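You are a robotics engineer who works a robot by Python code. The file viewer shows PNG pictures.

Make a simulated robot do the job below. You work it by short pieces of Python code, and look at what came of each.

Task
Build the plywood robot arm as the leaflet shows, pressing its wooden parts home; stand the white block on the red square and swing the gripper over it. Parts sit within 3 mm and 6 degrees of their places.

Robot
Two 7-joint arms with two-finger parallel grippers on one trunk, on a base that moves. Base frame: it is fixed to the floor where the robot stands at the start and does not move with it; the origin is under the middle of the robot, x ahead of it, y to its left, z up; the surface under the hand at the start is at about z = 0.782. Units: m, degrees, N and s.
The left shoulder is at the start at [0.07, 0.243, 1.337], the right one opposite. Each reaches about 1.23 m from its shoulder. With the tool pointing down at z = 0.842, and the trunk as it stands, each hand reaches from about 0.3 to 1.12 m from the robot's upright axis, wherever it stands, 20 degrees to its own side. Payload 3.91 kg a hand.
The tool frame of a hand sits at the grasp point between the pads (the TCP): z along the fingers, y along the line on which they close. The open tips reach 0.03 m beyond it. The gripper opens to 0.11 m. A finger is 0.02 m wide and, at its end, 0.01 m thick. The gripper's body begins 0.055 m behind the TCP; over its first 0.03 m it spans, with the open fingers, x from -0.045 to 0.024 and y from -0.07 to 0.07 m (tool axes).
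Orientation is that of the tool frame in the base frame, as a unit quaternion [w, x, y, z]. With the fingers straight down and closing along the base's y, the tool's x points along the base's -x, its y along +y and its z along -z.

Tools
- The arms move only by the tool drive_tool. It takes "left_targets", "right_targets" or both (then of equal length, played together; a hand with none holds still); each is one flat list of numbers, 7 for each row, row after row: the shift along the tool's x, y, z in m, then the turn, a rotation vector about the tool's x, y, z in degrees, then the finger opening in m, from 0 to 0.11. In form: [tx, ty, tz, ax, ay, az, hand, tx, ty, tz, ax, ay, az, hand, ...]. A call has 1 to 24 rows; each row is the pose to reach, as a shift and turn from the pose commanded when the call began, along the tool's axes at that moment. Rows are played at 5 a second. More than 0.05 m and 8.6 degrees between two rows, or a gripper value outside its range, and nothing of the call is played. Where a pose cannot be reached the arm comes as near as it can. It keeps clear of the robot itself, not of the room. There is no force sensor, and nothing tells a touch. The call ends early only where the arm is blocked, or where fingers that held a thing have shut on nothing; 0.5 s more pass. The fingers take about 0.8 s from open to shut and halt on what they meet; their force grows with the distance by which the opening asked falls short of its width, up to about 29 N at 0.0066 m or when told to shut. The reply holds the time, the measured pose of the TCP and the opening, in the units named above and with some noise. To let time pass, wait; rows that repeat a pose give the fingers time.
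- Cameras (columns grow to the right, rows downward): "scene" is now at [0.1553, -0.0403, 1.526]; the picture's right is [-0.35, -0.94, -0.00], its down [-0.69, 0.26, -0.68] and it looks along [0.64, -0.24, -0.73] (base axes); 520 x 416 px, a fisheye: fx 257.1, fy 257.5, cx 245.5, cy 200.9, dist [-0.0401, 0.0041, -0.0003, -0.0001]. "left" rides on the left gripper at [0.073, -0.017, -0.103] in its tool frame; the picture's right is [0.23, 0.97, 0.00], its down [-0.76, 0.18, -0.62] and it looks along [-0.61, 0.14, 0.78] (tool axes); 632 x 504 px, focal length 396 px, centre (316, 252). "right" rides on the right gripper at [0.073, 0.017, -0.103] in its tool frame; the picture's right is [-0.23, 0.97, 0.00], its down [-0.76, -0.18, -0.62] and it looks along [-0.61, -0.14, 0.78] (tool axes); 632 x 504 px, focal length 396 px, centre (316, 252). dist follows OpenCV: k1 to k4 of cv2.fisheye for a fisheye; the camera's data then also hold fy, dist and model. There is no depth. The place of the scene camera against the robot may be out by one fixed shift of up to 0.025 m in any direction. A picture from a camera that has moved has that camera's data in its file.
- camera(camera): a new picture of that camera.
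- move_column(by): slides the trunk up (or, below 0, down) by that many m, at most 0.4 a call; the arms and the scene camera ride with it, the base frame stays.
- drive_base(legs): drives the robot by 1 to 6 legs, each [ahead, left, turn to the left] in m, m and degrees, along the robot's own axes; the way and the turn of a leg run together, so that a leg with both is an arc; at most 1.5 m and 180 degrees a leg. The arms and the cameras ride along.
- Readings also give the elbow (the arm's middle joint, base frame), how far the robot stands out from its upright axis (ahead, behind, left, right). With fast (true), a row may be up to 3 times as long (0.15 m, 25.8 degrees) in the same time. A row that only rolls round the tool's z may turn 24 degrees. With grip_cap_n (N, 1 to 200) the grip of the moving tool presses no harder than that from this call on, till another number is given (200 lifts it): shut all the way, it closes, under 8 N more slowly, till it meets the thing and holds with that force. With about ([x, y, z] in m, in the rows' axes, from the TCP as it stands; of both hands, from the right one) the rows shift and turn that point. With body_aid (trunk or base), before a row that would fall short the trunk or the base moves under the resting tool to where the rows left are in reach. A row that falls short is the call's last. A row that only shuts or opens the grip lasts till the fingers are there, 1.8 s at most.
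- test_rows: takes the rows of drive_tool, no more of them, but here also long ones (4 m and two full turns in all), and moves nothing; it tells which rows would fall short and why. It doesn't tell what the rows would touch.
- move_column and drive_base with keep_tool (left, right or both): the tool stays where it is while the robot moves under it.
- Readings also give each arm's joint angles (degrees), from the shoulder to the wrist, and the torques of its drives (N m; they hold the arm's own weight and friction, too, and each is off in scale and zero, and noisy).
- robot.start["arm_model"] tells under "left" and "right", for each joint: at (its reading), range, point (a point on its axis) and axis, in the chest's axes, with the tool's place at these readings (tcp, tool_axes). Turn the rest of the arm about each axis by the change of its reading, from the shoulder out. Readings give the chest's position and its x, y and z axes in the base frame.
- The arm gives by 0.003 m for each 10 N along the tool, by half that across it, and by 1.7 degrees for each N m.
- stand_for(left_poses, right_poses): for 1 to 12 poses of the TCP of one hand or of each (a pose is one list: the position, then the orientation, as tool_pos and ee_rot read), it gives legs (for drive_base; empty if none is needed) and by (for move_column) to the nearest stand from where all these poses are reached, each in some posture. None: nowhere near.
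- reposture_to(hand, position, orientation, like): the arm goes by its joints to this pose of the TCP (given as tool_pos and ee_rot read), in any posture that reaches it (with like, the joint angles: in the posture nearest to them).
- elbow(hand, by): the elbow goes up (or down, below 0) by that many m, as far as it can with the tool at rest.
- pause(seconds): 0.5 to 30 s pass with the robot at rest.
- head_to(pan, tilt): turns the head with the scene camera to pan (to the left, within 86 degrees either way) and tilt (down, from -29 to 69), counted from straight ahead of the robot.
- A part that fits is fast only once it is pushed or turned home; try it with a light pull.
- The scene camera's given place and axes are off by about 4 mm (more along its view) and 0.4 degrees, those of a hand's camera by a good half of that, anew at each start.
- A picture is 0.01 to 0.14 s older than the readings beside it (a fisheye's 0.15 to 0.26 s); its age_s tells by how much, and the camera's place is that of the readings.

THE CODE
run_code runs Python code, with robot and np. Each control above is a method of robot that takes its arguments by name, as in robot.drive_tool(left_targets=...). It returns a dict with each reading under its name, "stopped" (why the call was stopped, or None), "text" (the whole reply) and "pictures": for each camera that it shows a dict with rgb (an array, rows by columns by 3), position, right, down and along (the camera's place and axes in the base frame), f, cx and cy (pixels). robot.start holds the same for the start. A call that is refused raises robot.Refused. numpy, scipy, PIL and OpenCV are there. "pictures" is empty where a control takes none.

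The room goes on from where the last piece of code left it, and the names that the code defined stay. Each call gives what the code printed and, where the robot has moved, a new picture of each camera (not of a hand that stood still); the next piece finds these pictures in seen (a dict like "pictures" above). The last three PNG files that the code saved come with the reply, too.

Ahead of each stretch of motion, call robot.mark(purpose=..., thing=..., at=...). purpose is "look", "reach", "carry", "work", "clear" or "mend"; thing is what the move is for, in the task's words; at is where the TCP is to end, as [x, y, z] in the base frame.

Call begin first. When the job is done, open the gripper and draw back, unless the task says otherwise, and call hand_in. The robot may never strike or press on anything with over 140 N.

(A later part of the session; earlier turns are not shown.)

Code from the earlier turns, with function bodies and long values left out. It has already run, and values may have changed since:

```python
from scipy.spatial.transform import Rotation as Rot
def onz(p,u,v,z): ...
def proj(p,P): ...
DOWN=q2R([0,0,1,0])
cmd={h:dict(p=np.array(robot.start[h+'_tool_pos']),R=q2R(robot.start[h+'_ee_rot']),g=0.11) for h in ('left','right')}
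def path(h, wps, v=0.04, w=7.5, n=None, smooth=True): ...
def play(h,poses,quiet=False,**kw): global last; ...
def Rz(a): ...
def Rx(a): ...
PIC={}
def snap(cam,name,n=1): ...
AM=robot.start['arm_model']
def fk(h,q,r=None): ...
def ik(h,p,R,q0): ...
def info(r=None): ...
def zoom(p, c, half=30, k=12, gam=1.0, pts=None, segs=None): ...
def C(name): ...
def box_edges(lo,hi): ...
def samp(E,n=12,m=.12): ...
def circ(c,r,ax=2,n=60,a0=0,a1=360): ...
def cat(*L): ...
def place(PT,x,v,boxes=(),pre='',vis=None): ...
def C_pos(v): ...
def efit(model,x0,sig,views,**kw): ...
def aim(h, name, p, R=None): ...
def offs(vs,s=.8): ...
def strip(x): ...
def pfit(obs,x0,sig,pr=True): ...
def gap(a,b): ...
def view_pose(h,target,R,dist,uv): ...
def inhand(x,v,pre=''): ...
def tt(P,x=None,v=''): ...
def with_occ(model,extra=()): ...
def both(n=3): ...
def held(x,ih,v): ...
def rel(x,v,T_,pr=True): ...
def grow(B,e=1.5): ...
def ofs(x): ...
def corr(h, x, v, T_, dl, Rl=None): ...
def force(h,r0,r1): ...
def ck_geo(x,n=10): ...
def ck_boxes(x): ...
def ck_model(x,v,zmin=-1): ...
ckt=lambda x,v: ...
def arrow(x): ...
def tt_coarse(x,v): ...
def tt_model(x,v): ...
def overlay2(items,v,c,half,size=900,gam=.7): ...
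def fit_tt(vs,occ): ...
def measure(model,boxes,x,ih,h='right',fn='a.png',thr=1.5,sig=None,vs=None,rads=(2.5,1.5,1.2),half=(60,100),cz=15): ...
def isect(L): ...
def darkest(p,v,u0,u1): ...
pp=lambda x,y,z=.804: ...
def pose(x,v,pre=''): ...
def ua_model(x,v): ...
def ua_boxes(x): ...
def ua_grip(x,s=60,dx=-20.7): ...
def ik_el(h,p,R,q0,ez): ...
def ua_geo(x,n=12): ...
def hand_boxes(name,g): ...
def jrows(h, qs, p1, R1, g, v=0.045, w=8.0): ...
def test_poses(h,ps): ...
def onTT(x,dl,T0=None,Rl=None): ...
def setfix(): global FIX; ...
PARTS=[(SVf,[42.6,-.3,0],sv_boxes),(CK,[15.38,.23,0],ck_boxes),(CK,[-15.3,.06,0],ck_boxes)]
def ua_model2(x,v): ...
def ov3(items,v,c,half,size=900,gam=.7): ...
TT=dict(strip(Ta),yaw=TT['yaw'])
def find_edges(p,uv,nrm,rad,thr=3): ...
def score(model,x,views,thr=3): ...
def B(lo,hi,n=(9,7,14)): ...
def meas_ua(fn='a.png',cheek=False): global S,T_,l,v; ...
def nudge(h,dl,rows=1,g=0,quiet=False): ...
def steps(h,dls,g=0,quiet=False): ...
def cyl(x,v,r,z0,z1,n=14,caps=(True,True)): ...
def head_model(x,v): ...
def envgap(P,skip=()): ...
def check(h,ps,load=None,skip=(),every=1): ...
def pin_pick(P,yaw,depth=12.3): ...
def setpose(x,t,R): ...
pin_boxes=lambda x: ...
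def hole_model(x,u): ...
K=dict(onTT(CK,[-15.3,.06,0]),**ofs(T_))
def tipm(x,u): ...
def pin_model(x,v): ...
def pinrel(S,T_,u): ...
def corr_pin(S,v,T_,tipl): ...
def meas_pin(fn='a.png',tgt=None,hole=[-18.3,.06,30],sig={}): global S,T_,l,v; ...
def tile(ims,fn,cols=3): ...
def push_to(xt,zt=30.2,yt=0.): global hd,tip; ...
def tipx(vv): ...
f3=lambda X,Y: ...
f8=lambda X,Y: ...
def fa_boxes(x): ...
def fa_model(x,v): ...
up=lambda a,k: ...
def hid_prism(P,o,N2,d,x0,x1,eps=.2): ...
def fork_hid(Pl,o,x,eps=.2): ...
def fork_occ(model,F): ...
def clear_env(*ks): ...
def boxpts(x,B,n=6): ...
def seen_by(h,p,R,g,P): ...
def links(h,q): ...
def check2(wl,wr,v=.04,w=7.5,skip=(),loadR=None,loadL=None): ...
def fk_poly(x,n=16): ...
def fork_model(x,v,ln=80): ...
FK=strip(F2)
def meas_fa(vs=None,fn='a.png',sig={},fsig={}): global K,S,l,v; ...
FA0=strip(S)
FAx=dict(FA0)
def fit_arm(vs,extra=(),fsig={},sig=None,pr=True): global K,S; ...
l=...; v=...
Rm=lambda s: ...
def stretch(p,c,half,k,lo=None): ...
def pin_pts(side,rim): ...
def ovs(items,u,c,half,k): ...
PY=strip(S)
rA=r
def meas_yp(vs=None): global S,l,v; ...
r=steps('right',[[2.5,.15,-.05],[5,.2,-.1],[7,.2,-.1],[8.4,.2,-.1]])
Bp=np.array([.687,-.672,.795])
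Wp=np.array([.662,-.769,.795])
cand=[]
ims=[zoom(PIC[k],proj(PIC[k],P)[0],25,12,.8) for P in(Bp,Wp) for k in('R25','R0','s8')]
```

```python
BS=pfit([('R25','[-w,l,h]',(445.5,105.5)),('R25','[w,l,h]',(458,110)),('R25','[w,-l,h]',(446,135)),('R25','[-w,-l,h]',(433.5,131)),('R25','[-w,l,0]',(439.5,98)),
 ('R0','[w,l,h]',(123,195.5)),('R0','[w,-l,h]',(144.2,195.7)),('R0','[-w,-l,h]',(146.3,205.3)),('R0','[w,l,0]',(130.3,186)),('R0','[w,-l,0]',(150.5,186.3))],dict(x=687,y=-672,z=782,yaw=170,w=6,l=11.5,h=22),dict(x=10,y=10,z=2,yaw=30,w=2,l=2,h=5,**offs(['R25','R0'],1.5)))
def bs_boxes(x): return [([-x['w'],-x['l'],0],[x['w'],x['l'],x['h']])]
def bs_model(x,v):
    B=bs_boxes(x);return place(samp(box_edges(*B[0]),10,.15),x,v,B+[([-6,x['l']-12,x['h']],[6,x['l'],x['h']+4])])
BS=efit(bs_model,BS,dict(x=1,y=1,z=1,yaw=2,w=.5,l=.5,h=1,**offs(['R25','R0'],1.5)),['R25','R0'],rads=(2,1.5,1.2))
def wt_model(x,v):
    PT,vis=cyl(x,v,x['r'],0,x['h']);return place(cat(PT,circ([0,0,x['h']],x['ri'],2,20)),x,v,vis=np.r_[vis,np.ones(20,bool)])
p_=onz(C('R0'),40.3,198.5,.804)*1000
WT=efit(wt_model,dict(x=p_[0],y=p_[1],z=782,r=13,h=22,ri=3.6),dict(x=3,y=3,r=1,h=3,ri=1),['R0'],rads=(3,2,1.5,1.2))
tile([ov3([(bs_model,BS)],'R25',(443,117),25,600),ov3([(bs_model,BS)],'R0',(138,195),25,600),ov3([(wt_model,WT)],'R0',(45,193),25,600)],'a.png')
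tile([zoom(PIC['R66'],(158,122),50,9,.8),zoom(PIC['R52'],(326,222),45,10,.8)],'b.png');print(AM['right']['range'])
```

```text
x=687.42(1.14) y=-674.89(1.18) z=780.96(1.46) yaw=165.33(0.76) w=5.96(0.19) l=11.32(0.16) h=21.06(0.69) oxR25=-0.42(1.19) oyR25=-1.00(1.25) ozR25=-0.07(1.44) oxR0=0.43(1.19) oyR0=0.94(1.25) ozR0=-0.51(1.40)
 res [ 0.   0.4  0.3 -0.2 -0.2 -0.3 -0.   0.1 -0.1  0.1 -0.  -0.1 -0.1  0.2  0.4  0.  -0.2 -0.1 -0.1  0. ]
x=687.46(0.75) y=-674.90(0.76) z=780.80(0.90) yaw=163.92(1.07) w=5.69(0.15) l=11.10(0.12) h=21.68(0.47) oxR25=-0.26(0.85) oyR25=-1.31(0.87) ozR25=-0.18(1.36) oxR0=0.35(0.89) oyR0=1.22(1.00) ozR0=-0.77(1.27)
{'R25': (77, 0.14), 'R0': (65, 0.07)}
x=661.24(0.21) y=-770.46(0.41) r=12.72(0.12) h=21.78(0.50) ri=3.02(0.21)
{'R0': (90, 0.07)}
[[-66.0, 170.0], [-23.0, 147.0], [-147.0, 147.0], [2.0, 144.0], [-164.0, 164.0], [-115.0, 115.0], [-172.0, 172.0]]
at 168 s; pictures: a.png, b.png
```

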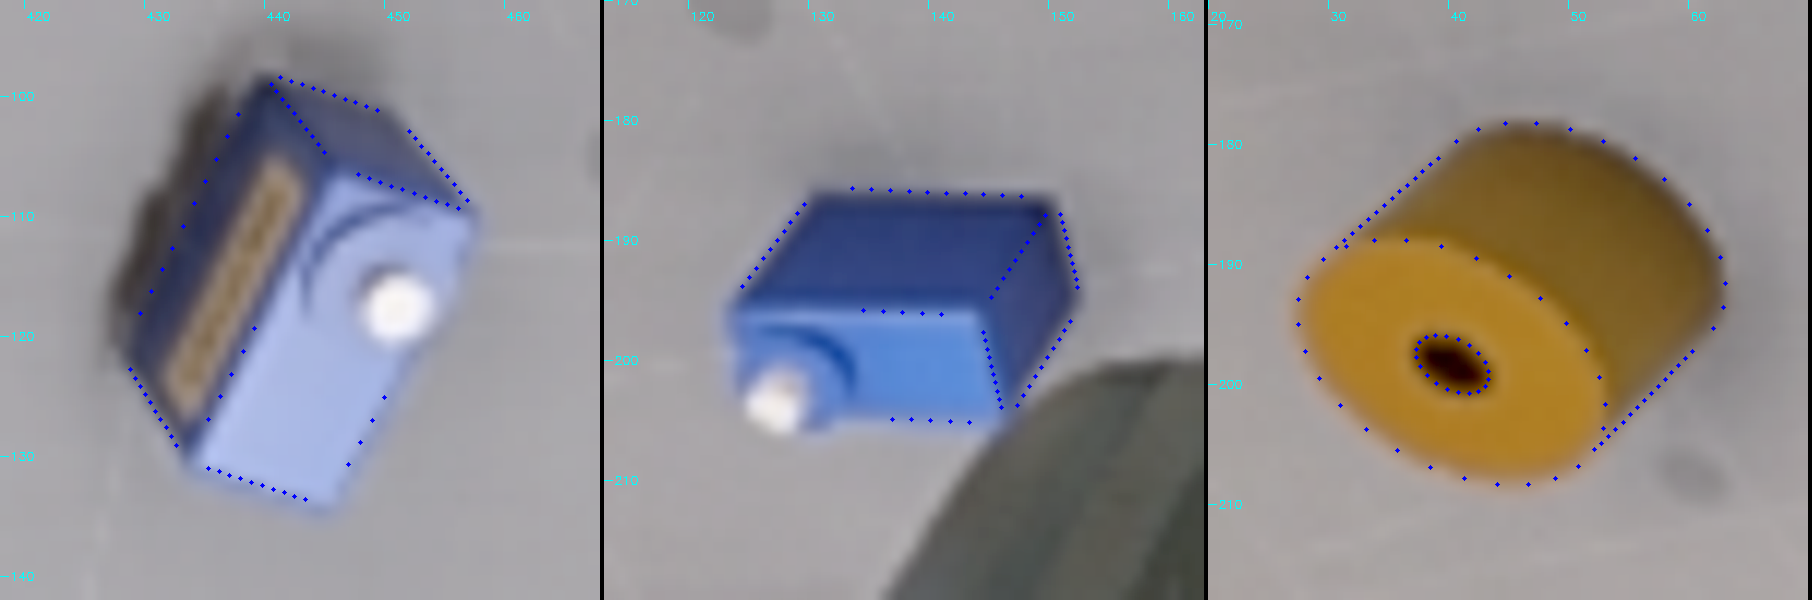

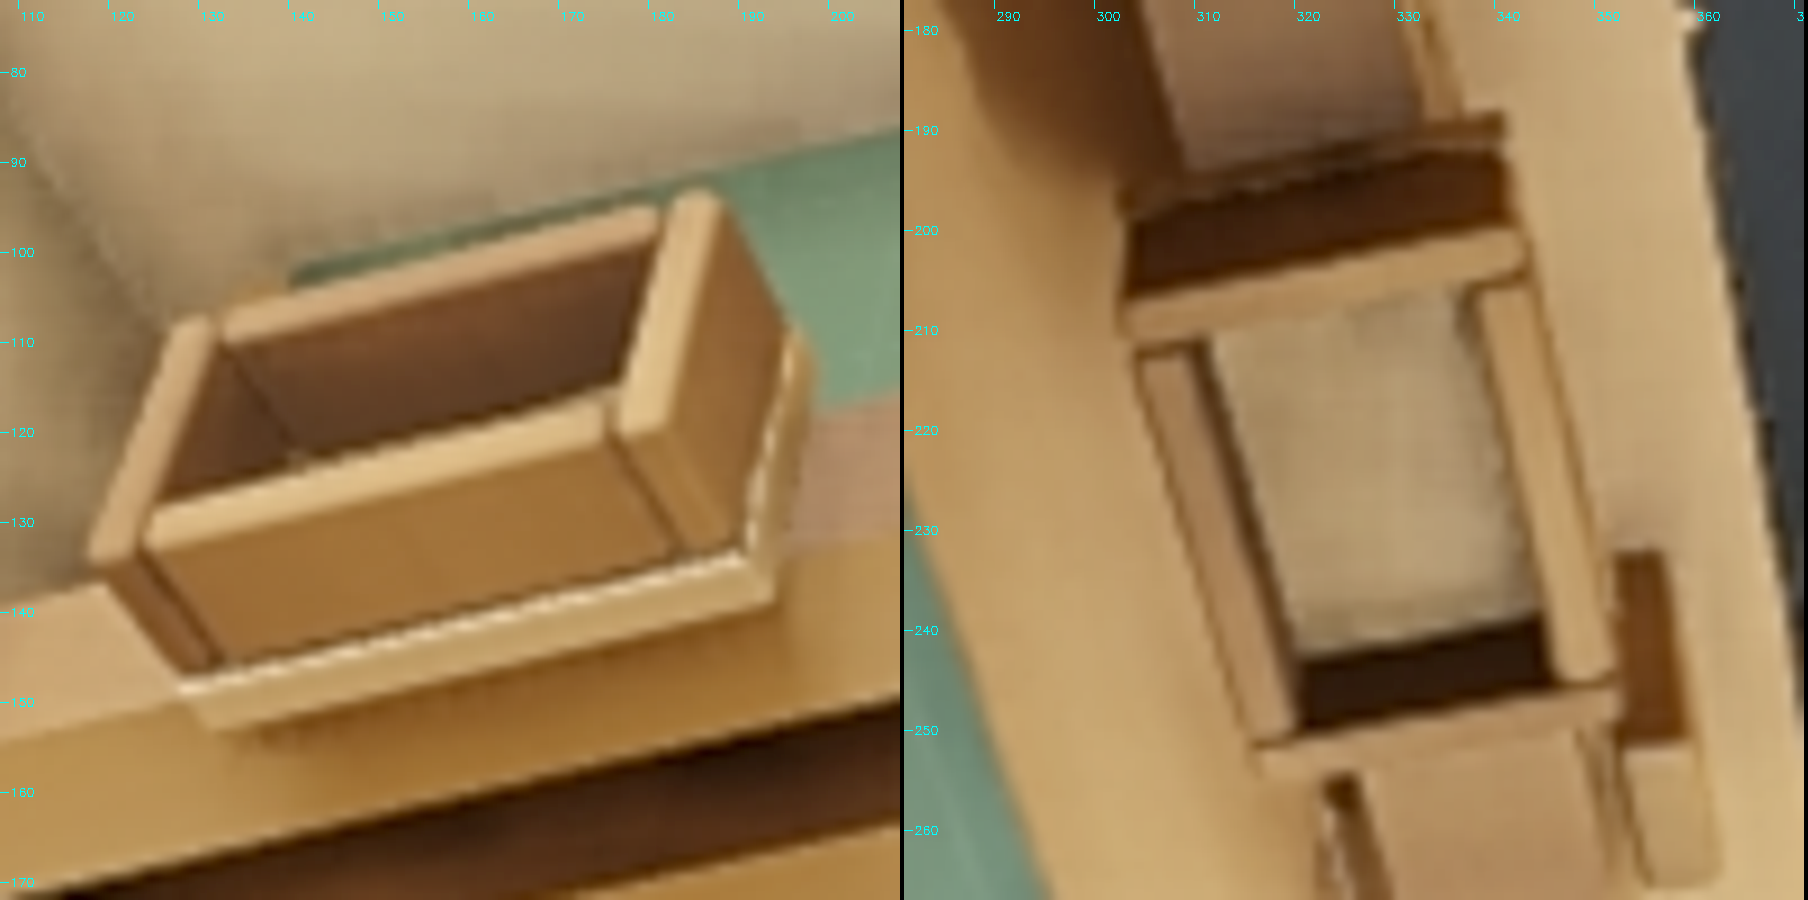

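```python
def fa_model(x,v):
    g=lambda s:eval(s,{},x);Bx=fa_boxes(x);E0=box_edges(*Bx[0]);t,R=pose(x,v);o=R.inv().apply(C_pos(v)*1000-t);pl=g('[-kw-ke,ky-kl-ke,zt],[kw+ke,ky+kl+ke,kf]');Ep=box_edges(*pl)
    L=[samp(E0[4:8],40,.02),samp(E0[:4]+E0[8:],7),samp(box_edges(*Bx[1])+box_edges(*Bx[2]),3,.3),samp(box_edges(*Bx[3]),9,.15),samp([e for e in box_edges(*g('[-kw,ky-kl,kf],[kw,ky+kl,kz]')) if e[1][2]>x['kf']+1],9,.15),samp([e for e in Ep if e[1][2]<x['zt']+1],7,.2),samp(box_edges(*g('[-ki,ky-kj,kf],[ki,ky+kj,kz]'))[:8],9,.15),circ([np.sign(o[0])*x['t'],0,0],x['rh'],0,14)]
    xs=setpose(x,t+R.apply([0,x['sy'],0]),R);(P,T),vv=cyl(xs,v,x['sr'],x['zt'],x['sz'],14,(False,False))
    PT=cat(*L);return place(cat(PT,(P+[0,x['sy'],0],T)),x,v,Bx+[pl],vis=np.r_[np.ones(len(PT[0]),bool),vv])
FA0['ke']=.5;mfa=with_occ(fa_model)
FKEYS=['y0','y1','zb','zt','pw','py','pz','kw','ky','kl','kz','ki','kj','kf','ke','sy','sr']
def arm_model(extra=()):
    def m(x,u):
        X=dict(FA0,**{k:x[k] for k in['x','y','z','yaw','rx','ry']+[k for k in FKEYS if k in x]},**ofs(x))
        a=with_occ(fork_model,[(*pose(X,u),grow(fa_boxes(X),.5))]+list(extra))(x,u);b=fork_occ(with_occ(fa_model,extra),x)(X,u);return tuple(np.concatenate([i,j]) for i,j in zip(a,b))
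    return m
vs=['L62','R62','L63','R65','R66'];m=arm_model()
OL=[2.3,-2.2,0];OV=[-.5,-.7,-1.2];fit_arm(vs,pr=False)
KK=efit(m,dict(K,**{k:FA0[k] for k in FKEYS if k!='py'},py=126.5),dict(yaw=.3,rx=.3,**{k:.6 for k in FKEYS},**offs(vs,1)),vs,rads=(2.5,1.5,1.2),thr=1.5);print(score(m,KK,vs,1.5))
tile([ov3([(m,KK)],'R66',(100,135),100,1000),ov3([(m,KK)],'L63',(365,130),100,1000)[:,:900]],'a.png')
qn=[35,28,-58,94,46,-76,-10]
for nm,P,ys in(('pick',[.687,-.675,.826],[-106,-16,74,164,254]),('place',tt([0,100.5,149.8+58]),[-90,0,90,180,270])):
    for y in ys:
        q=np.array(qn,float)
        for yy in np.linspace(90,y,8): q,e=ik('right',np.array(P),Rz(yy)*DOWN,q)
        print(nm,y,q.round(),round(e,1),fk('right',q)[2][3].round(2))
```

```text
arm score [0.9, 0.82, 0.8, 0.75, 0.75]
yaw=1.05(0.04) rx=0.05(0.02) y0=-62.51(0.10) y1=141.54(0.17) zb=-13.07(0.06) zt=13.21(0.05) pw=4.64(0.04) py=125.85(0.15) pz=36.67(0.09) kw=9.34(0.08) ky=65.42(0.09) kl=14.85(0.05) kz=23.84(0.06) ki=6.55(0.09) kj=12.24(0.07) kf=16.63(0.15) ke=0.10(0.11) sy=-48.33(0.08) sr=2.93(0.04) oxL62=2.19(0.25) oyL62=-2.11(0.08) ozL62=-0.79(0.05) oxR62=-1.74(0.03) oyR62=-1.44(0.24) ozR62=-0.92(0.37) oxL63=1.74(0.23) oyL63=-1.81(0.23) ozL63=0.38(0.05) oxR65=-0.03(0.19) oyR65=-0.36(0.05) ozR65=-1.07(0.12) oxR66=1.20(0.18) oyR66=-0.79(0.05) ozR66=-2.71(0.12)
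{'L62': (354, 0.17), 'R62': (242, 0.21), 'L63': (322, 0.18), 'R65': (465, 0.17), 'R66': (448, 0.16)}
[0.93, 0.87, 0.93, 0.89, 0.9]
pick -106 [-20.  42. -10. 116.  35. -84. 158.] 0.0 [ 0.37 -1.05  1.1 ]
pick -16 [  1.  65. -46. 116.  45. -66.  91.] 0.0 [ 0.54 -1.1   1.24]
pick 74 [ 13.  69. -62. 116.  46. -62.   6.] 0.0 [ 0.58 -1.09  1.28]
pick 164 [ 24.  70. -75. 116.  47. -58. -81.] 0.0 [ 0.61 -1.08  1.3 ]
pick 254 [  41.   71.  -94.  116.   47.  -54. -166.] 0.1 [ 0.65 -1.06  1.33]
place -90 [  39.  -17.  -35.   68.   12. -108.  159.] 0.0 [ 0.51 -0.37  1.11]
place 0 [  51.   -6.  -58.   68.   39. -101.   85.] 0.0 [ 0.62 -0.41  1.16]
place 90 [ 59.  -2. -72.  68.  55. -94.   2.] 0.0 [ 0.68 -0.42  1.22]
place 180 [ 66.  -1. -83.  68.  65. -87. -84.] 0.0 [ 0.71 -0.42  1.27]
place 270 [  77.   -1.  -99.   68.   81.  -76. -171.] 0.0 [ 0.73 -0.4   1.36]
at 168 s; pictures: a.png
```

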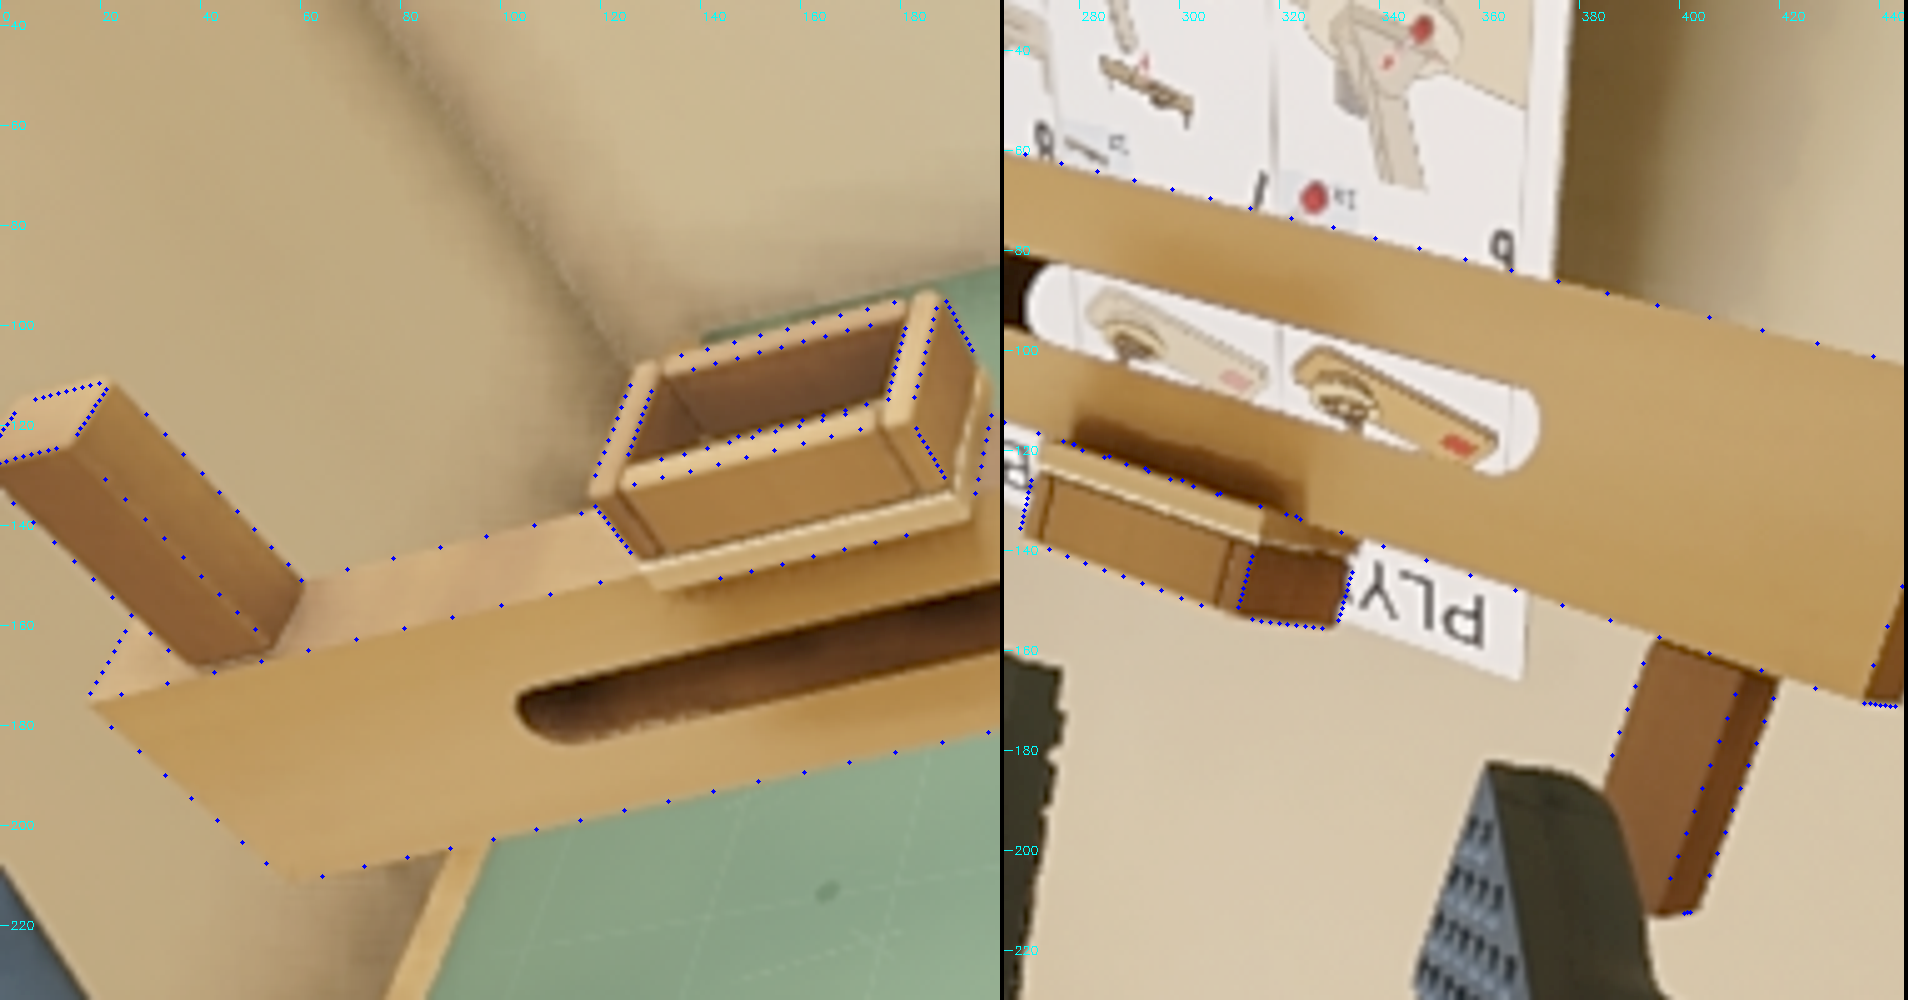

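```python
FA0.update({k:KK[k] for k in FKEYS});FAx.update(FA0);BS=dict(strip(BS),w=5.9,l=11.35,h=21.8,z=781);WT=strip(WT)
c=cmd['right'];ex_=Rz(.8).apply([1,0,0])
p1=c['p']-ex_*.0006;p2=p1-ex_*.04+[0,-.003,.008]
robot.mark(purpose='clear',thing='yellow pin',at=[float(a) for a in p2])
r=play('right',[(p1,c['R'],.03),(p1-ex_*.008+[0,0,.001],c['R'],.03),(p1-ex_*.026+[0,-.001,.004],c['R'],.033),(p2,c['R'],.036)])
PARTS.append((dict(),[0,35.6,149.85],lambda x:[([-28,-8,-8],[16,8,8])]));PARTS.append((dict(),[0,0,30],lambda x:[([-35,-8,-8],[0,8,8])]));setfix()
l,v=both(4);yb=[(*pose(FK,''),[([-28,-9,-9],[-11,9,9])])];m=fit_arm((l,v),yb)
t,R=pose(K,'');S=efit(with_occ(head_model),dict(setpose(PY,t+R.apply([-11.8,0,0]),R*PY['RB']),**ofs(K)),dict(x=1.5,y=.5,z=.5),(l,v),rads=(3,1.5,1.2),thr=1.5);print(pinrel(S,K,v))
tile([ov3([(with_occ(head_model),S),(m,K)],u,proj(C(u),tt([-16,0,0],K,u))[0],45,900) for u in(l,v)],'a.png')
RkB=Rz(BS['yaw'])*DOWN;pkB=np.array([BS['x'],BS['y'],BS['z']+40])/1000+RkB.apply([.0012,0,0])
c=cmd['right'];Rm=lambda s:c['R']*Rot.from_rotvec(s*(c['R'].inv()*RkB).as_rotvec())
wr=[((.6,-.12,1.0),Rm(.15),.04),((.675,-.6,.93),Rm(.95),.04),(pkB+[0,0,.06],RkB,.04),(pkB+[0,0,.035],RkB,.04)]
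PL,PR=check2([(None,None,None)],wr,v=.047);test_poses('right',PR)
```

```text
right t 169.1 pos [0.6087 0.0105 1.004 ] err mm [-0.1 -0.5  1.1] rot err [-0.13  0.2   0.06] grip 0.0363 stop None
views L72 R72 tcp by camera [0.6176 0.1471 1.0246] [0.6074 0.0113 1.0011]
yaw=0.43(0.05) rx=0.00(0.03) oxL72=1.25(0.15) oyL72=-2.54(0.11) ozL72=-0.11(0.05) oxR72=1.52(0.11) oyR72=-0.63(0.04) ozR72=-3.35(0.07)
{'L72': (286, 0.19), 'R72': (431, 0.17)}
arm score [0.95, 0.91]
x=681.14(0.13) y=16.84(0.08) z=982.66(0.08)
{'L72': (68, 0.38), 'R72': (61, 0.4)}
(array([14.796 ,  0.23  , -0.7002]), array([-11.9913,   0.23  ,  -0.7002]))
0 L (27, 'part4') R (29, 'part5') hands 61 links 125 elb [-0.01  0.16  1.15] [ 0.68 -0.35  1.33] 0.0 
1 L (27, 'part4') R (47, 'part5') hands 105 links 161 elb [-0.01  0.16  1.15] [ 0.71 -0.38  1.33] 0.0 
2 L (27, 'part4') R (61, 'part4') hands 149 links 199 elb [-0.01  0.16  1.15] [ 0.73 -0.42  1.33] 0.0 
3 L (27, 'part4') R (89, 'part4') hands 193 links 234 elb [-0.01  0.16  1.15] [ 0.75 -0.46  1.33] 0.0 
4 L (27, 'part4') R (126, 'part4') hands 233 links 270 elb [-0.01  0.16  1.15] [ 0.77 -0.51  1.32] 0.0 
5 L (27, 'part4') R (155, 'part4') hands 275 links 309 elb [-0.01  0.16  1.15] [ 0.79 -0.56  1.32] 0.0 
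6 L (27, 'part4') R (164, 'table') hands 318 links 350 elb [-0.01  0.16  1.15] [ 0.8  -0.61  1.33] 0.0 
7 L (27, 'part4') R (156, 'table') hands 361 links 385 elb [-0.01  0.16  1.15] [ 0.81 -0.67  1.33] 0.0 
8 L (27, 'part4') R (130, 'clawbase') hands 403 links 385 elb [-0.01  0.16  1.15] [ 0.81 -0.73  1.34] 0.0 
9 L (27, 'part4') R (99, 'clawbase') hands 446 links 385 elb [-0.01  0.16  1.15] [ 0.8  -0.79  1.35] 0.0 
10 L (27, 'part4') R (82, 'clawbase') hands 489 links 385 elb [-0.01  0.16  1.15] [ 0.79 -0.85  1.37] 0.0 
11 L (27, 'part4') R (75, 'clawbase') hands 534 links 385 elb [-0.01  0.16  1.15] [ 0.78 -0.9   1.38] 0.0 
12 L (27, 'part4') R (70, 'clawbase') hands 579 links 385 elb [-0.01  0.16  1.15] [ 0.75 -0.95  1.4 ] 0.0 
13 L (27, 'part4') R (64, 'clawbase') hands 625 links 385 elb [-0.01  0.16  1.15] [ 0.73 -1.    1.42] 0.0 
14 L (27, 'part4') R (40, 'clawbase') hands 663 links 385 elb [-0.01  0.16  1.15] [ 0.71 -1.02  1.42] 0.0 
15 L (27, 'part4') R (18, 'clawbase') hands 701 links 385 elb [-0.01  0.16  1.15] [ 0.7  -1.04  1.42] 0.0 
16 L (27, 'part4') R (12, 'clawbase') hands 701 links 385 elb [-0.01  0.16  1.15] [ 0.71 -1.02  1.4 ] 0.0 
[ 18.  51. -30.  91. 123. -49. -78.] [  73.   68. -130.  118.   49.  -47.  -66.]
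every row is in reach
at 169 s; pictures: scene, right, a.png
```

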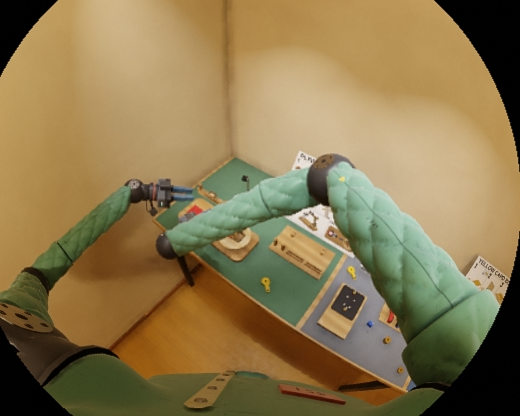

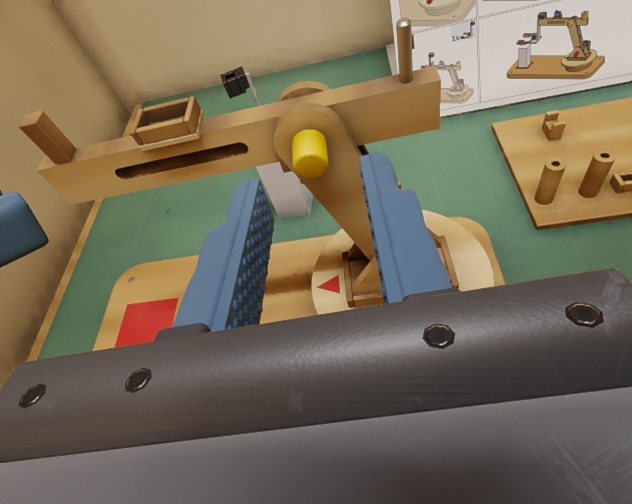

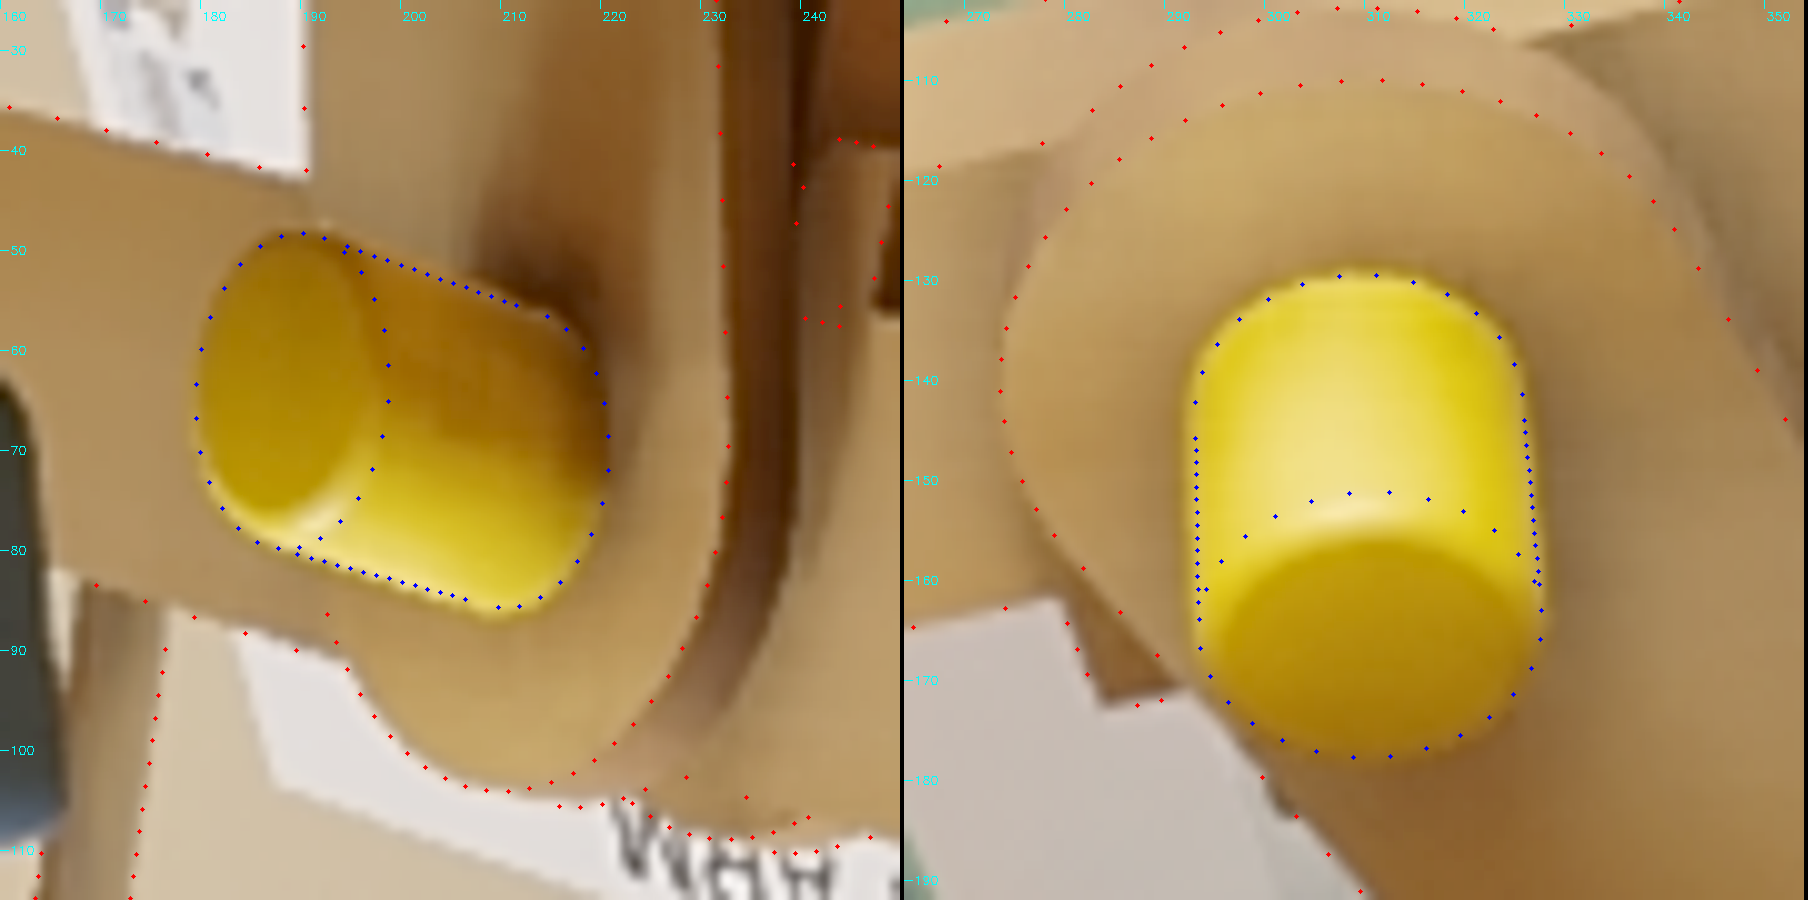

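```python
TT['yaw']=.3;setfix();FK['yaw']=.43;FK['x']+=.4
robot.mark(purpose='reach',thing='blue servo',at=[float(a) for a in pkB])
r=play('right',PR);info();l,v=both(4)
mb=with_occ(bs_model)
B2=efit(mb,BS,dict(x=2,y=2,z=1,yaw=2,w=.3,l=.3,h=.5),[v],rads=(6,3,1.5,1.2));print(inhand(B2,v)[0],score(mb,B2,[v]))
tile([ov3([(mb,B2)],v,proj(C(v),tt([0,0,11],B2))[0],45,900)],'a.png')
```

```text
right t 173.6 pos [ 0.6873 -0.6751  0.8546] err mm [-1.3  0.1 -1.4] rot err [ 0.11 -0.02  0.21] grip 0.0393 stop None
left [17.0, 51.1, -29.4, 91.4, 124.0, -49.0, -79.2] elbow [-0.0108, 0.1502, 1.1606]
right [67.6, 69.8, -124.0, 120.1, 46.9, -50.0, -66.7] elbow [0.6971, -1.0495, 1.3858]
views L73 R73 tcp by camera [0.6195 0.1457 1.0265] [ 0.6852 -0.6749  0.8554]
x=687.36(0.39) y=-673.69(0.23) z=781.41(0.94) yaw=164.32(0.77) w=5.85(0.14) l=11.37(0.09) h=22.47(0.40)
{'R73': (77, 0.23)}
[ 1.9605 -1.417  73.989 ] [0.82]
at 174 s; pictures: scene, right, a.png
```

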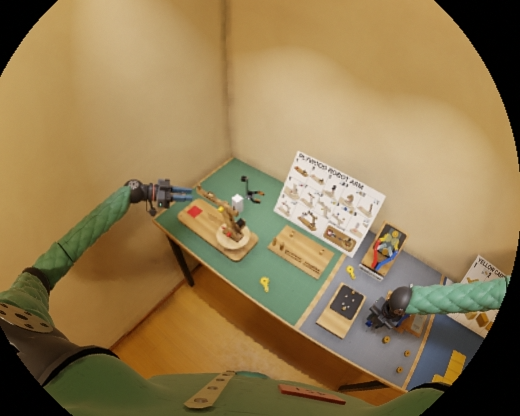

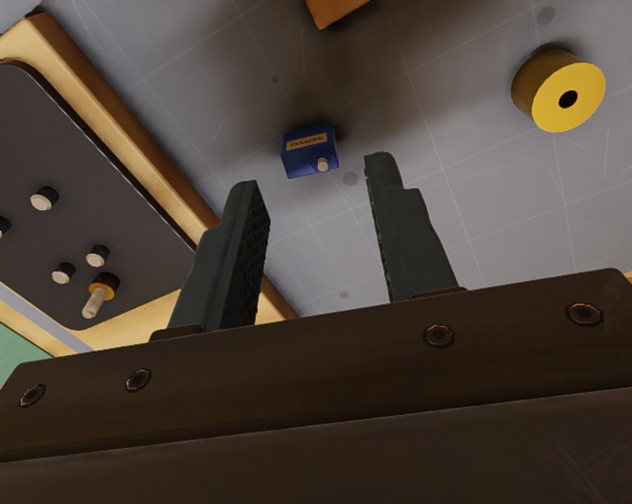

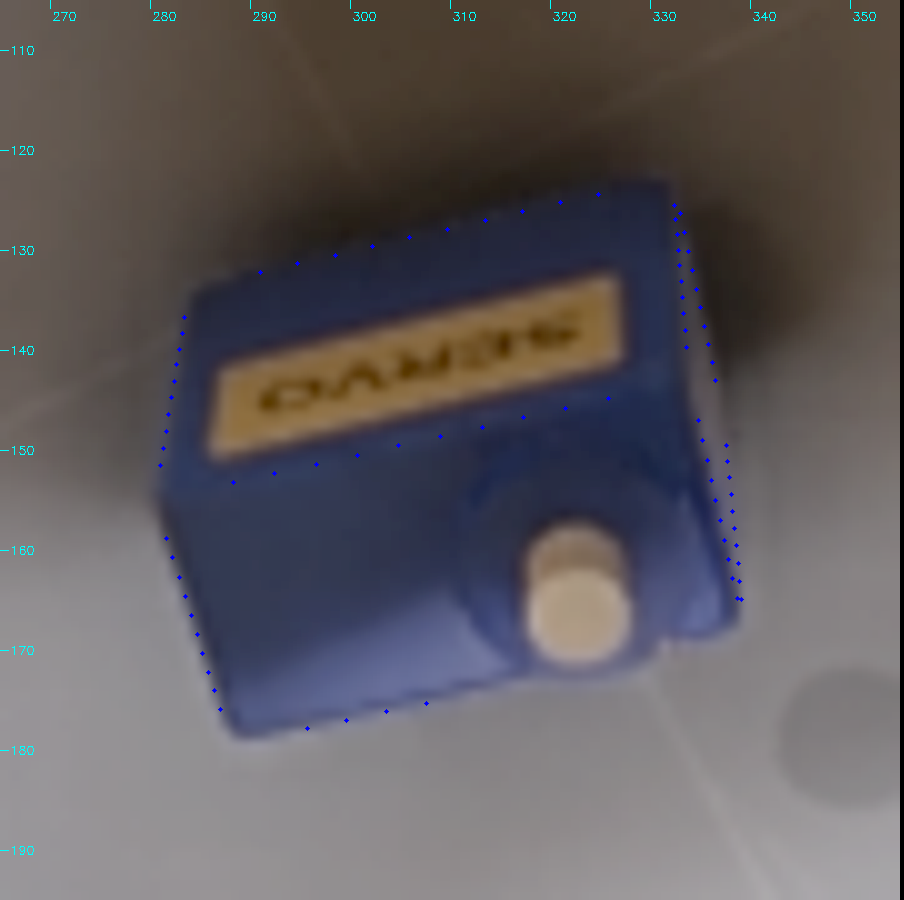

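```python
mw=with_occ(wt_model)
W2=efit(mw,dict(WT,z=781.4),dict(x=3,y=3,r=.5,h=1,ri=.5),[v],rads=(8,4,1.5,1.2));WT=strip(W2)
Rk=Rz(B2['yaw'])*DOWN;pk,Rk=aim('right',v,pose(B2,v)[0]/1000-Rk.apply([-.001,-.00015,.040]),Rk);print(pk,pkB)
r=play('right',path('right',[(pk+[0,0,.015],Rk,.036),(pk,Rk,.034)],n=4)+[(pk,Rk,0)])
BS=strip(B2)
if .019<r['right_grip_width']<.025:
    tK,RK=pose(FK,'');Rh=Rz(FK['yaw'])*DOWN;ihB=(np.array([-1,-.15,40.]),DOWN.inv())
    pfin=(tK+RK.apply([0,FA0['ky'],FA0['kf']])-Rh.apply(ihB[0]))/1000;ph=pfin+[0,0,.016]
    robot.mark(purpose='carry',thing='blue servo',at=[float(a) for a in pfin])
    l,v=both(4);B3=efit(mb,held(BS,ihB,v),dict(x=1,y=1,z=1,yaw=.3),[v],rads=(4,2,1.5,1.2),thr=1.5);print(inhand(B3,v)[0],score(mb,B3,[v]))
    tile([ov3([(mb,B3)],v,proj(C(v),tt([0,0,11],B3))[0],45,900),ov3([(mw,W2)],'R73',(558,90),56,900)],'a.png')
    loadB=(ihB[1].apply(samp(box_edges(*bs_boxes(BS)[0]),4,0)[0])+ihB[0])/1000
    wr=[(pk+[0,0,.05],None,0),((.695,-.62,.94),Rz(145)*DOWN,0),((.745,-.1,1.085),Rz(25)*DOWN,0),((.712,.062,1.085),Rh,0),(ph+[.002,-.002,.01],Rh,0),(ph,Rh,0)]
    PL,PR=check2([(None,None,None)],wr,v=.047,w=8.2,loadR=loadB);test_poses('right',PR)
```

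```text
x=661.86(0.15) y=-772.53(0.10) r=13.01(0.06) h=21.85(0.28) ri=3.39(0.07)
{'R73': (85, 0.13)}
[ 0.6917 -0.6745  0.822 ] [ 0.6886 -0.6752  0.821 ]
right t 175.3 pos [ 0.6884 -0.675   0.8209] err mm [-3.3 -0.5 -1.1] rot err [-0.08  0.17 -0.06] grip 0.022 stop None
views L74 R74 tcp by camera [0.6194 0.1457 1.0266] [ 0.6872 -0.6765  0.8196]
x=686.63(0.44) y=-676.08(0.21) z=779.49(0.81) yaw=164.18(0.29)
{'R74': (25, 0.15)}
[-0.6121 -0.3969 40.0687] [0.57]
0 L (29, 'part4') R (17, 'clawtray') hands 701 links 385 elb [-0.    0.15  1.15] [ 0.7  -1.03  1.38] 0.0  load(22, 'clawtray') o797
1 L (29, 'part4') R (28, 'clawbase') hands 690 links 385 elb [-0.    0.15  1.15] [ 0.7  -1.05  1.4 ] 0.0  load(24, 'clawbase') o780
2 L (29, 'part4') R (47, 'clawbase') hands 667 links 385 elb [-0.    0.15  1.15] [ 0.7  -1.04  1.4 ] 0.0  load(37, 'clawbase') o752
3 L (29, 'part4') R (75, 'clawbase') hands 645 links 385 elb [-0.    0.15  1.15] [ 0.71 -1.04  1.41] 0.0  load(65, 'clawbase') o725
4 L (29, 'part4') R (85, 'clawbase') hands 615 links 385 elb [-0.    0.15  1.15] [ 0.72 -1.01  1.4 ] 0.0  load(75, 'clawbase') o691
5 L (29, 'part4') R (95, 'clawbase') hands 586 links 385 elb [-0.    0.15  1.15] [ 0.74 -0.99  1.39] 0.0  load(85, 'clawbase') o656
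6 L (29, 'part4') R (104, 'clawbase') hands 560 links 385 elb [-0.    0.15  1.15] [ 0.75 -0.96  1.38] 0.0  load(94, 'clawbase') o622
7 L (29, 'part4') R (114, 'clawbase') hands 536 links 385 elb [-0.    0.15  1.15] [ 0.77 -0.93  1.38] 0.0  load(104, 'clawbase') o589
8 L (29, 'part4') R (129, 'clawbase') hands 514 links 385 elb [-0.    0.15  1.15] [ 0.78 -0.9   1.37] 0.0  load(121, 'clawbase') o556
9 L (29, 'part4') R (152, 'clawbase') hands 483 links 385 elb [-0.    0.15  1.15] [ 0.79 -0.88  1.36] 0.0  load(146, 'clawbase') o522
10 L (29, 'part4') R (179, 'clawbase') hands 441 links 385 elb [-0.    0.15  1.15] [ 0.8  -0.85  1.36] 0.0  load(175, 'clawbase') o486
11 L (29, 'part4') R (206, 'table') hands 398 links 385 elb [-0.    0.15  1.15] [ 0.8  -0.81  1.35] 0.0  load(196, 'table') o451
12 L (29, 'part4') R (215, 'part4') hands 358 links 385 elb [-0.    0.15  1.15] [ 0.81 -0.78  1.35] 0.0  load(205, 'table') o416
13 L (29, 'part4') R (181, 'part4') hands 321 links 385 elb [-0.    0.15  1.15] [ 0.81 -0.75  1.34] 0.0  load(215, 'table') o383
14 L (29, 'part4') R (148, 'part4') hands 287 links 370 elb [-0.    0.15  1.15] [ 0.81 -0.72  1.34] 0.0  load(182, 'part4') o350
15 L (29, 'part4') R (125, 'part4') hands 258 links 348 elb [-0.    0.15  1.15] [ 0.81 -0.69  1.34] 0.0  load(149, 'part4') o318
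16 L (29, 'part4') R (114, 'part4') hands 236 links 328 elb [-0.    0.15  1.15] [ 0.81 -0.66  1.33] 0.0  load(119, 'part4') o287
17 L (29, 'part4') R (98, 'part4') hands 220 links 311 elb [-0.    0.15  1.15] [ 0.81 -0.63  1.33] 0.0  load(94, 'part4') o258
18 L (29, 'part4') R (76, 'part4') hands 201 links 296 elb [-0.    0.15  1.15] [ 0.8  -0.59  1.33] 0.0  load(73, 'part4') o229
19 L (29, 'part4') R (44, 'part4') hands 164 links 268 elb [-0.    0.15  1.15] [ 0.79 -0.55  1.33] 0.0  load(41, 'part4') o186
20 L (29, 'part4') R (41, 'part4') hands 139 links 242 elb [-0.    0.15  1.15] [ 0.77 -0.51  1.33] 0.0  load(37, 'part4') o145
21 L (29, 'part4') R (52, 'part4') hands 107 links 204 elb [-0.    0.15  1.15] [ 0.75 -0.46  1.32] 0.0  load(44, 'part4') o109
22 L (29, 'part4') R (36, 'part4') hands 70 links 159 elb [-0.    0.15  1.15] [ 0.73 -0.42  1.32] 0.0  load(26, 'part4') o73
23 L (29, 'part4') R (19, 'part4') hands 55 links 141 elb [-0.    0.15  1.15] [ 0.72 -0.41  1.31] 0.0  load(9, 'part4') o60
[ 18.  50. -30.  89. 124. -50. -79.] [ 70.  -1. -89.  67.  71. -84.  97.]
every row is in reach
at 175 s; pictures: scene, right, a.png
```

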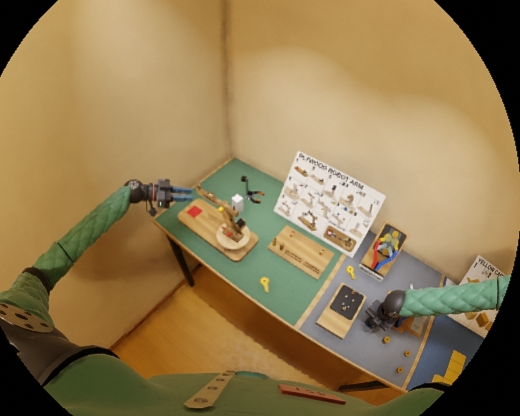

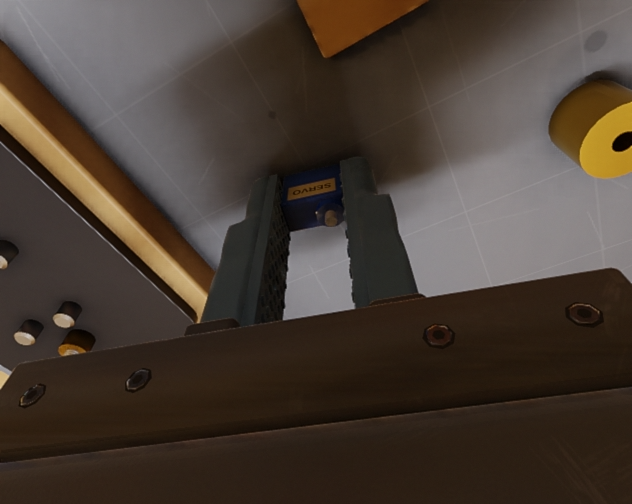

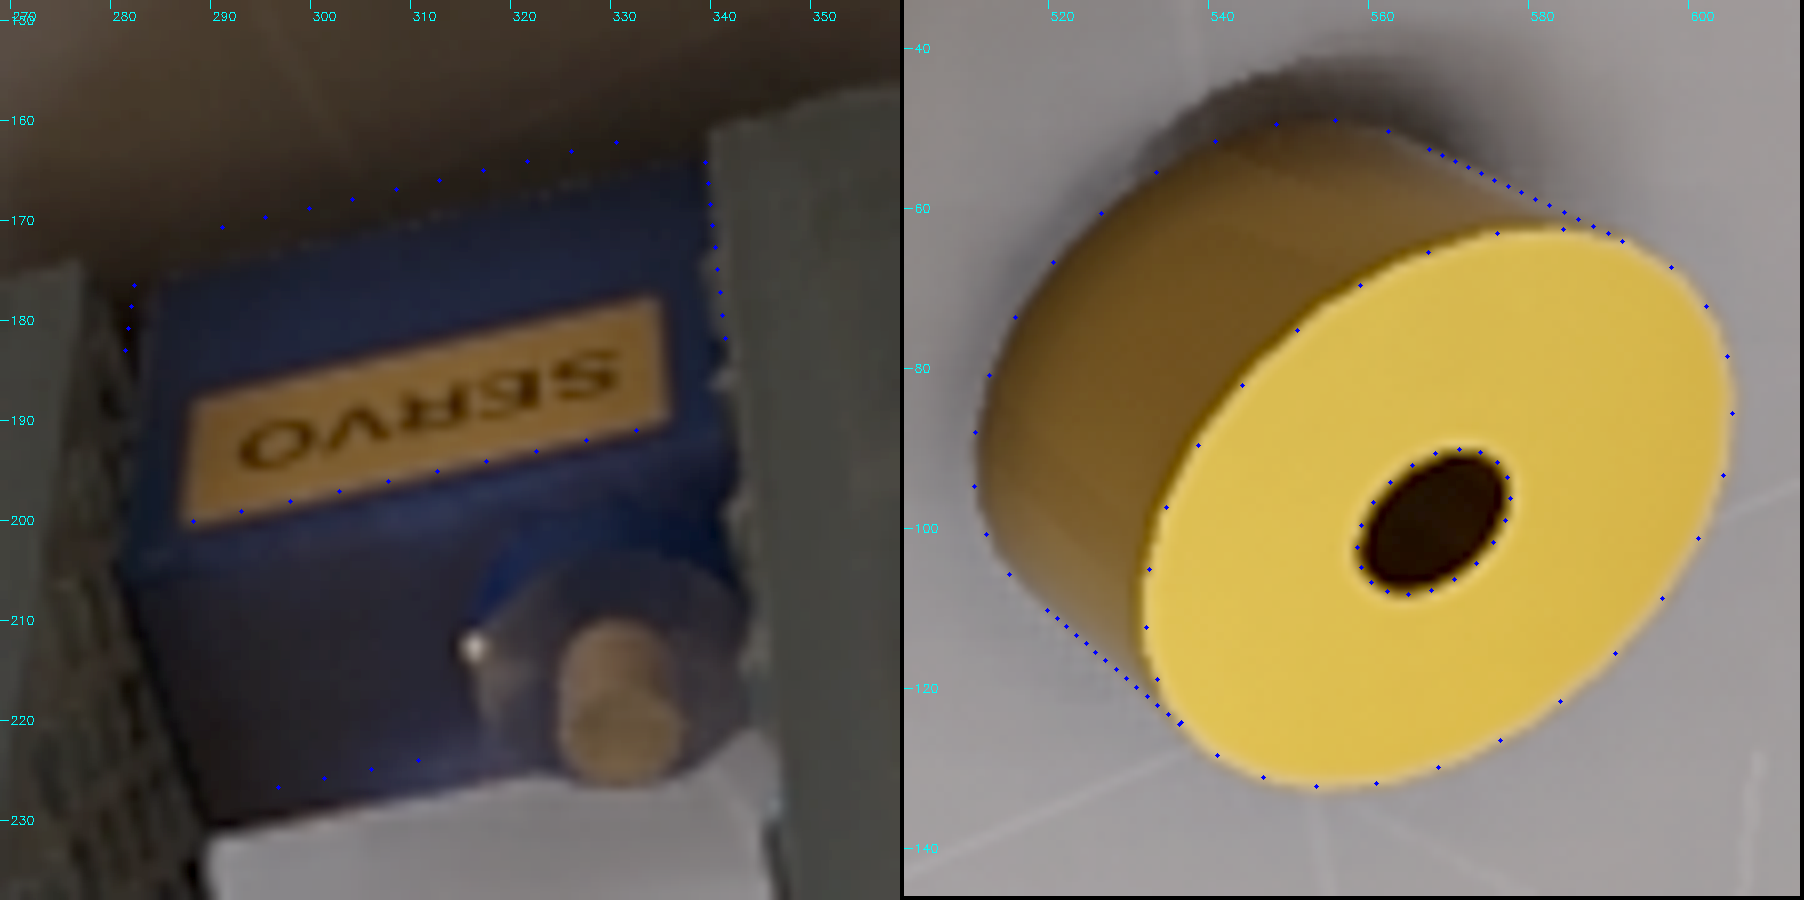

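```python
r=play('right',PR);rA=r;info();l,v=both(5)
def bs_model(x,v):
    B=bs_boxes(x);g=lambda s:eval(s,{},x);E=box_edges(*B[0]);lb=g('[[-w-.05,-bl,b0],[-w-.05,bl,b0],[-w-.05,bl,b1],[-w-.05,-bl,b1]]')
    return place(cat(samp(E,10,.15),samp([(lb[i],lb[(i+1)%4]) for i in range(4)],8,.2),circ(g('[0,hy,hz]'),x['hr'],2,12)),x,v,B+[([-5,x['l']-12,x['h']],[6.5,x['l'],x['h']+4])])
mb=with_occ(bs_model);BS.update(bl=9,b0=9,b1=18,hy=5.5,hz=29,hr=2)
tile([PIC[l]['rgb'],PIC[v]['rgb']],'a.png')
tile([zoom(PIC[l],(295,160),56,8,.7),zoom(PIC[v],(310,180),56,8,.7)],'b.png')
```

```text
right t 181.3 pos [0.6916 0.0819 1.0562] err mm [-0.4 -0.4  0.2] rot err [ 0.23  0.   -0.2 ] grip 0.022 stop None
left [16.8, 51.5, -29.5, 92.4, 123.7, -48.3, -78.6] elbow [-0.0138, 0.1522, 1.1581]
right [70.3, 0.0, -87.7, 70.2, 70.2, -84.8, 98.5] elbow [0.7262, -0.4247, 1.3067]
views L75 R75 tcp by camera [0.6196 0.1467 1.0245] [0.6915 0.0812 1.0564]
at 181 s; pictures: scene, right, a.png, b.png
```

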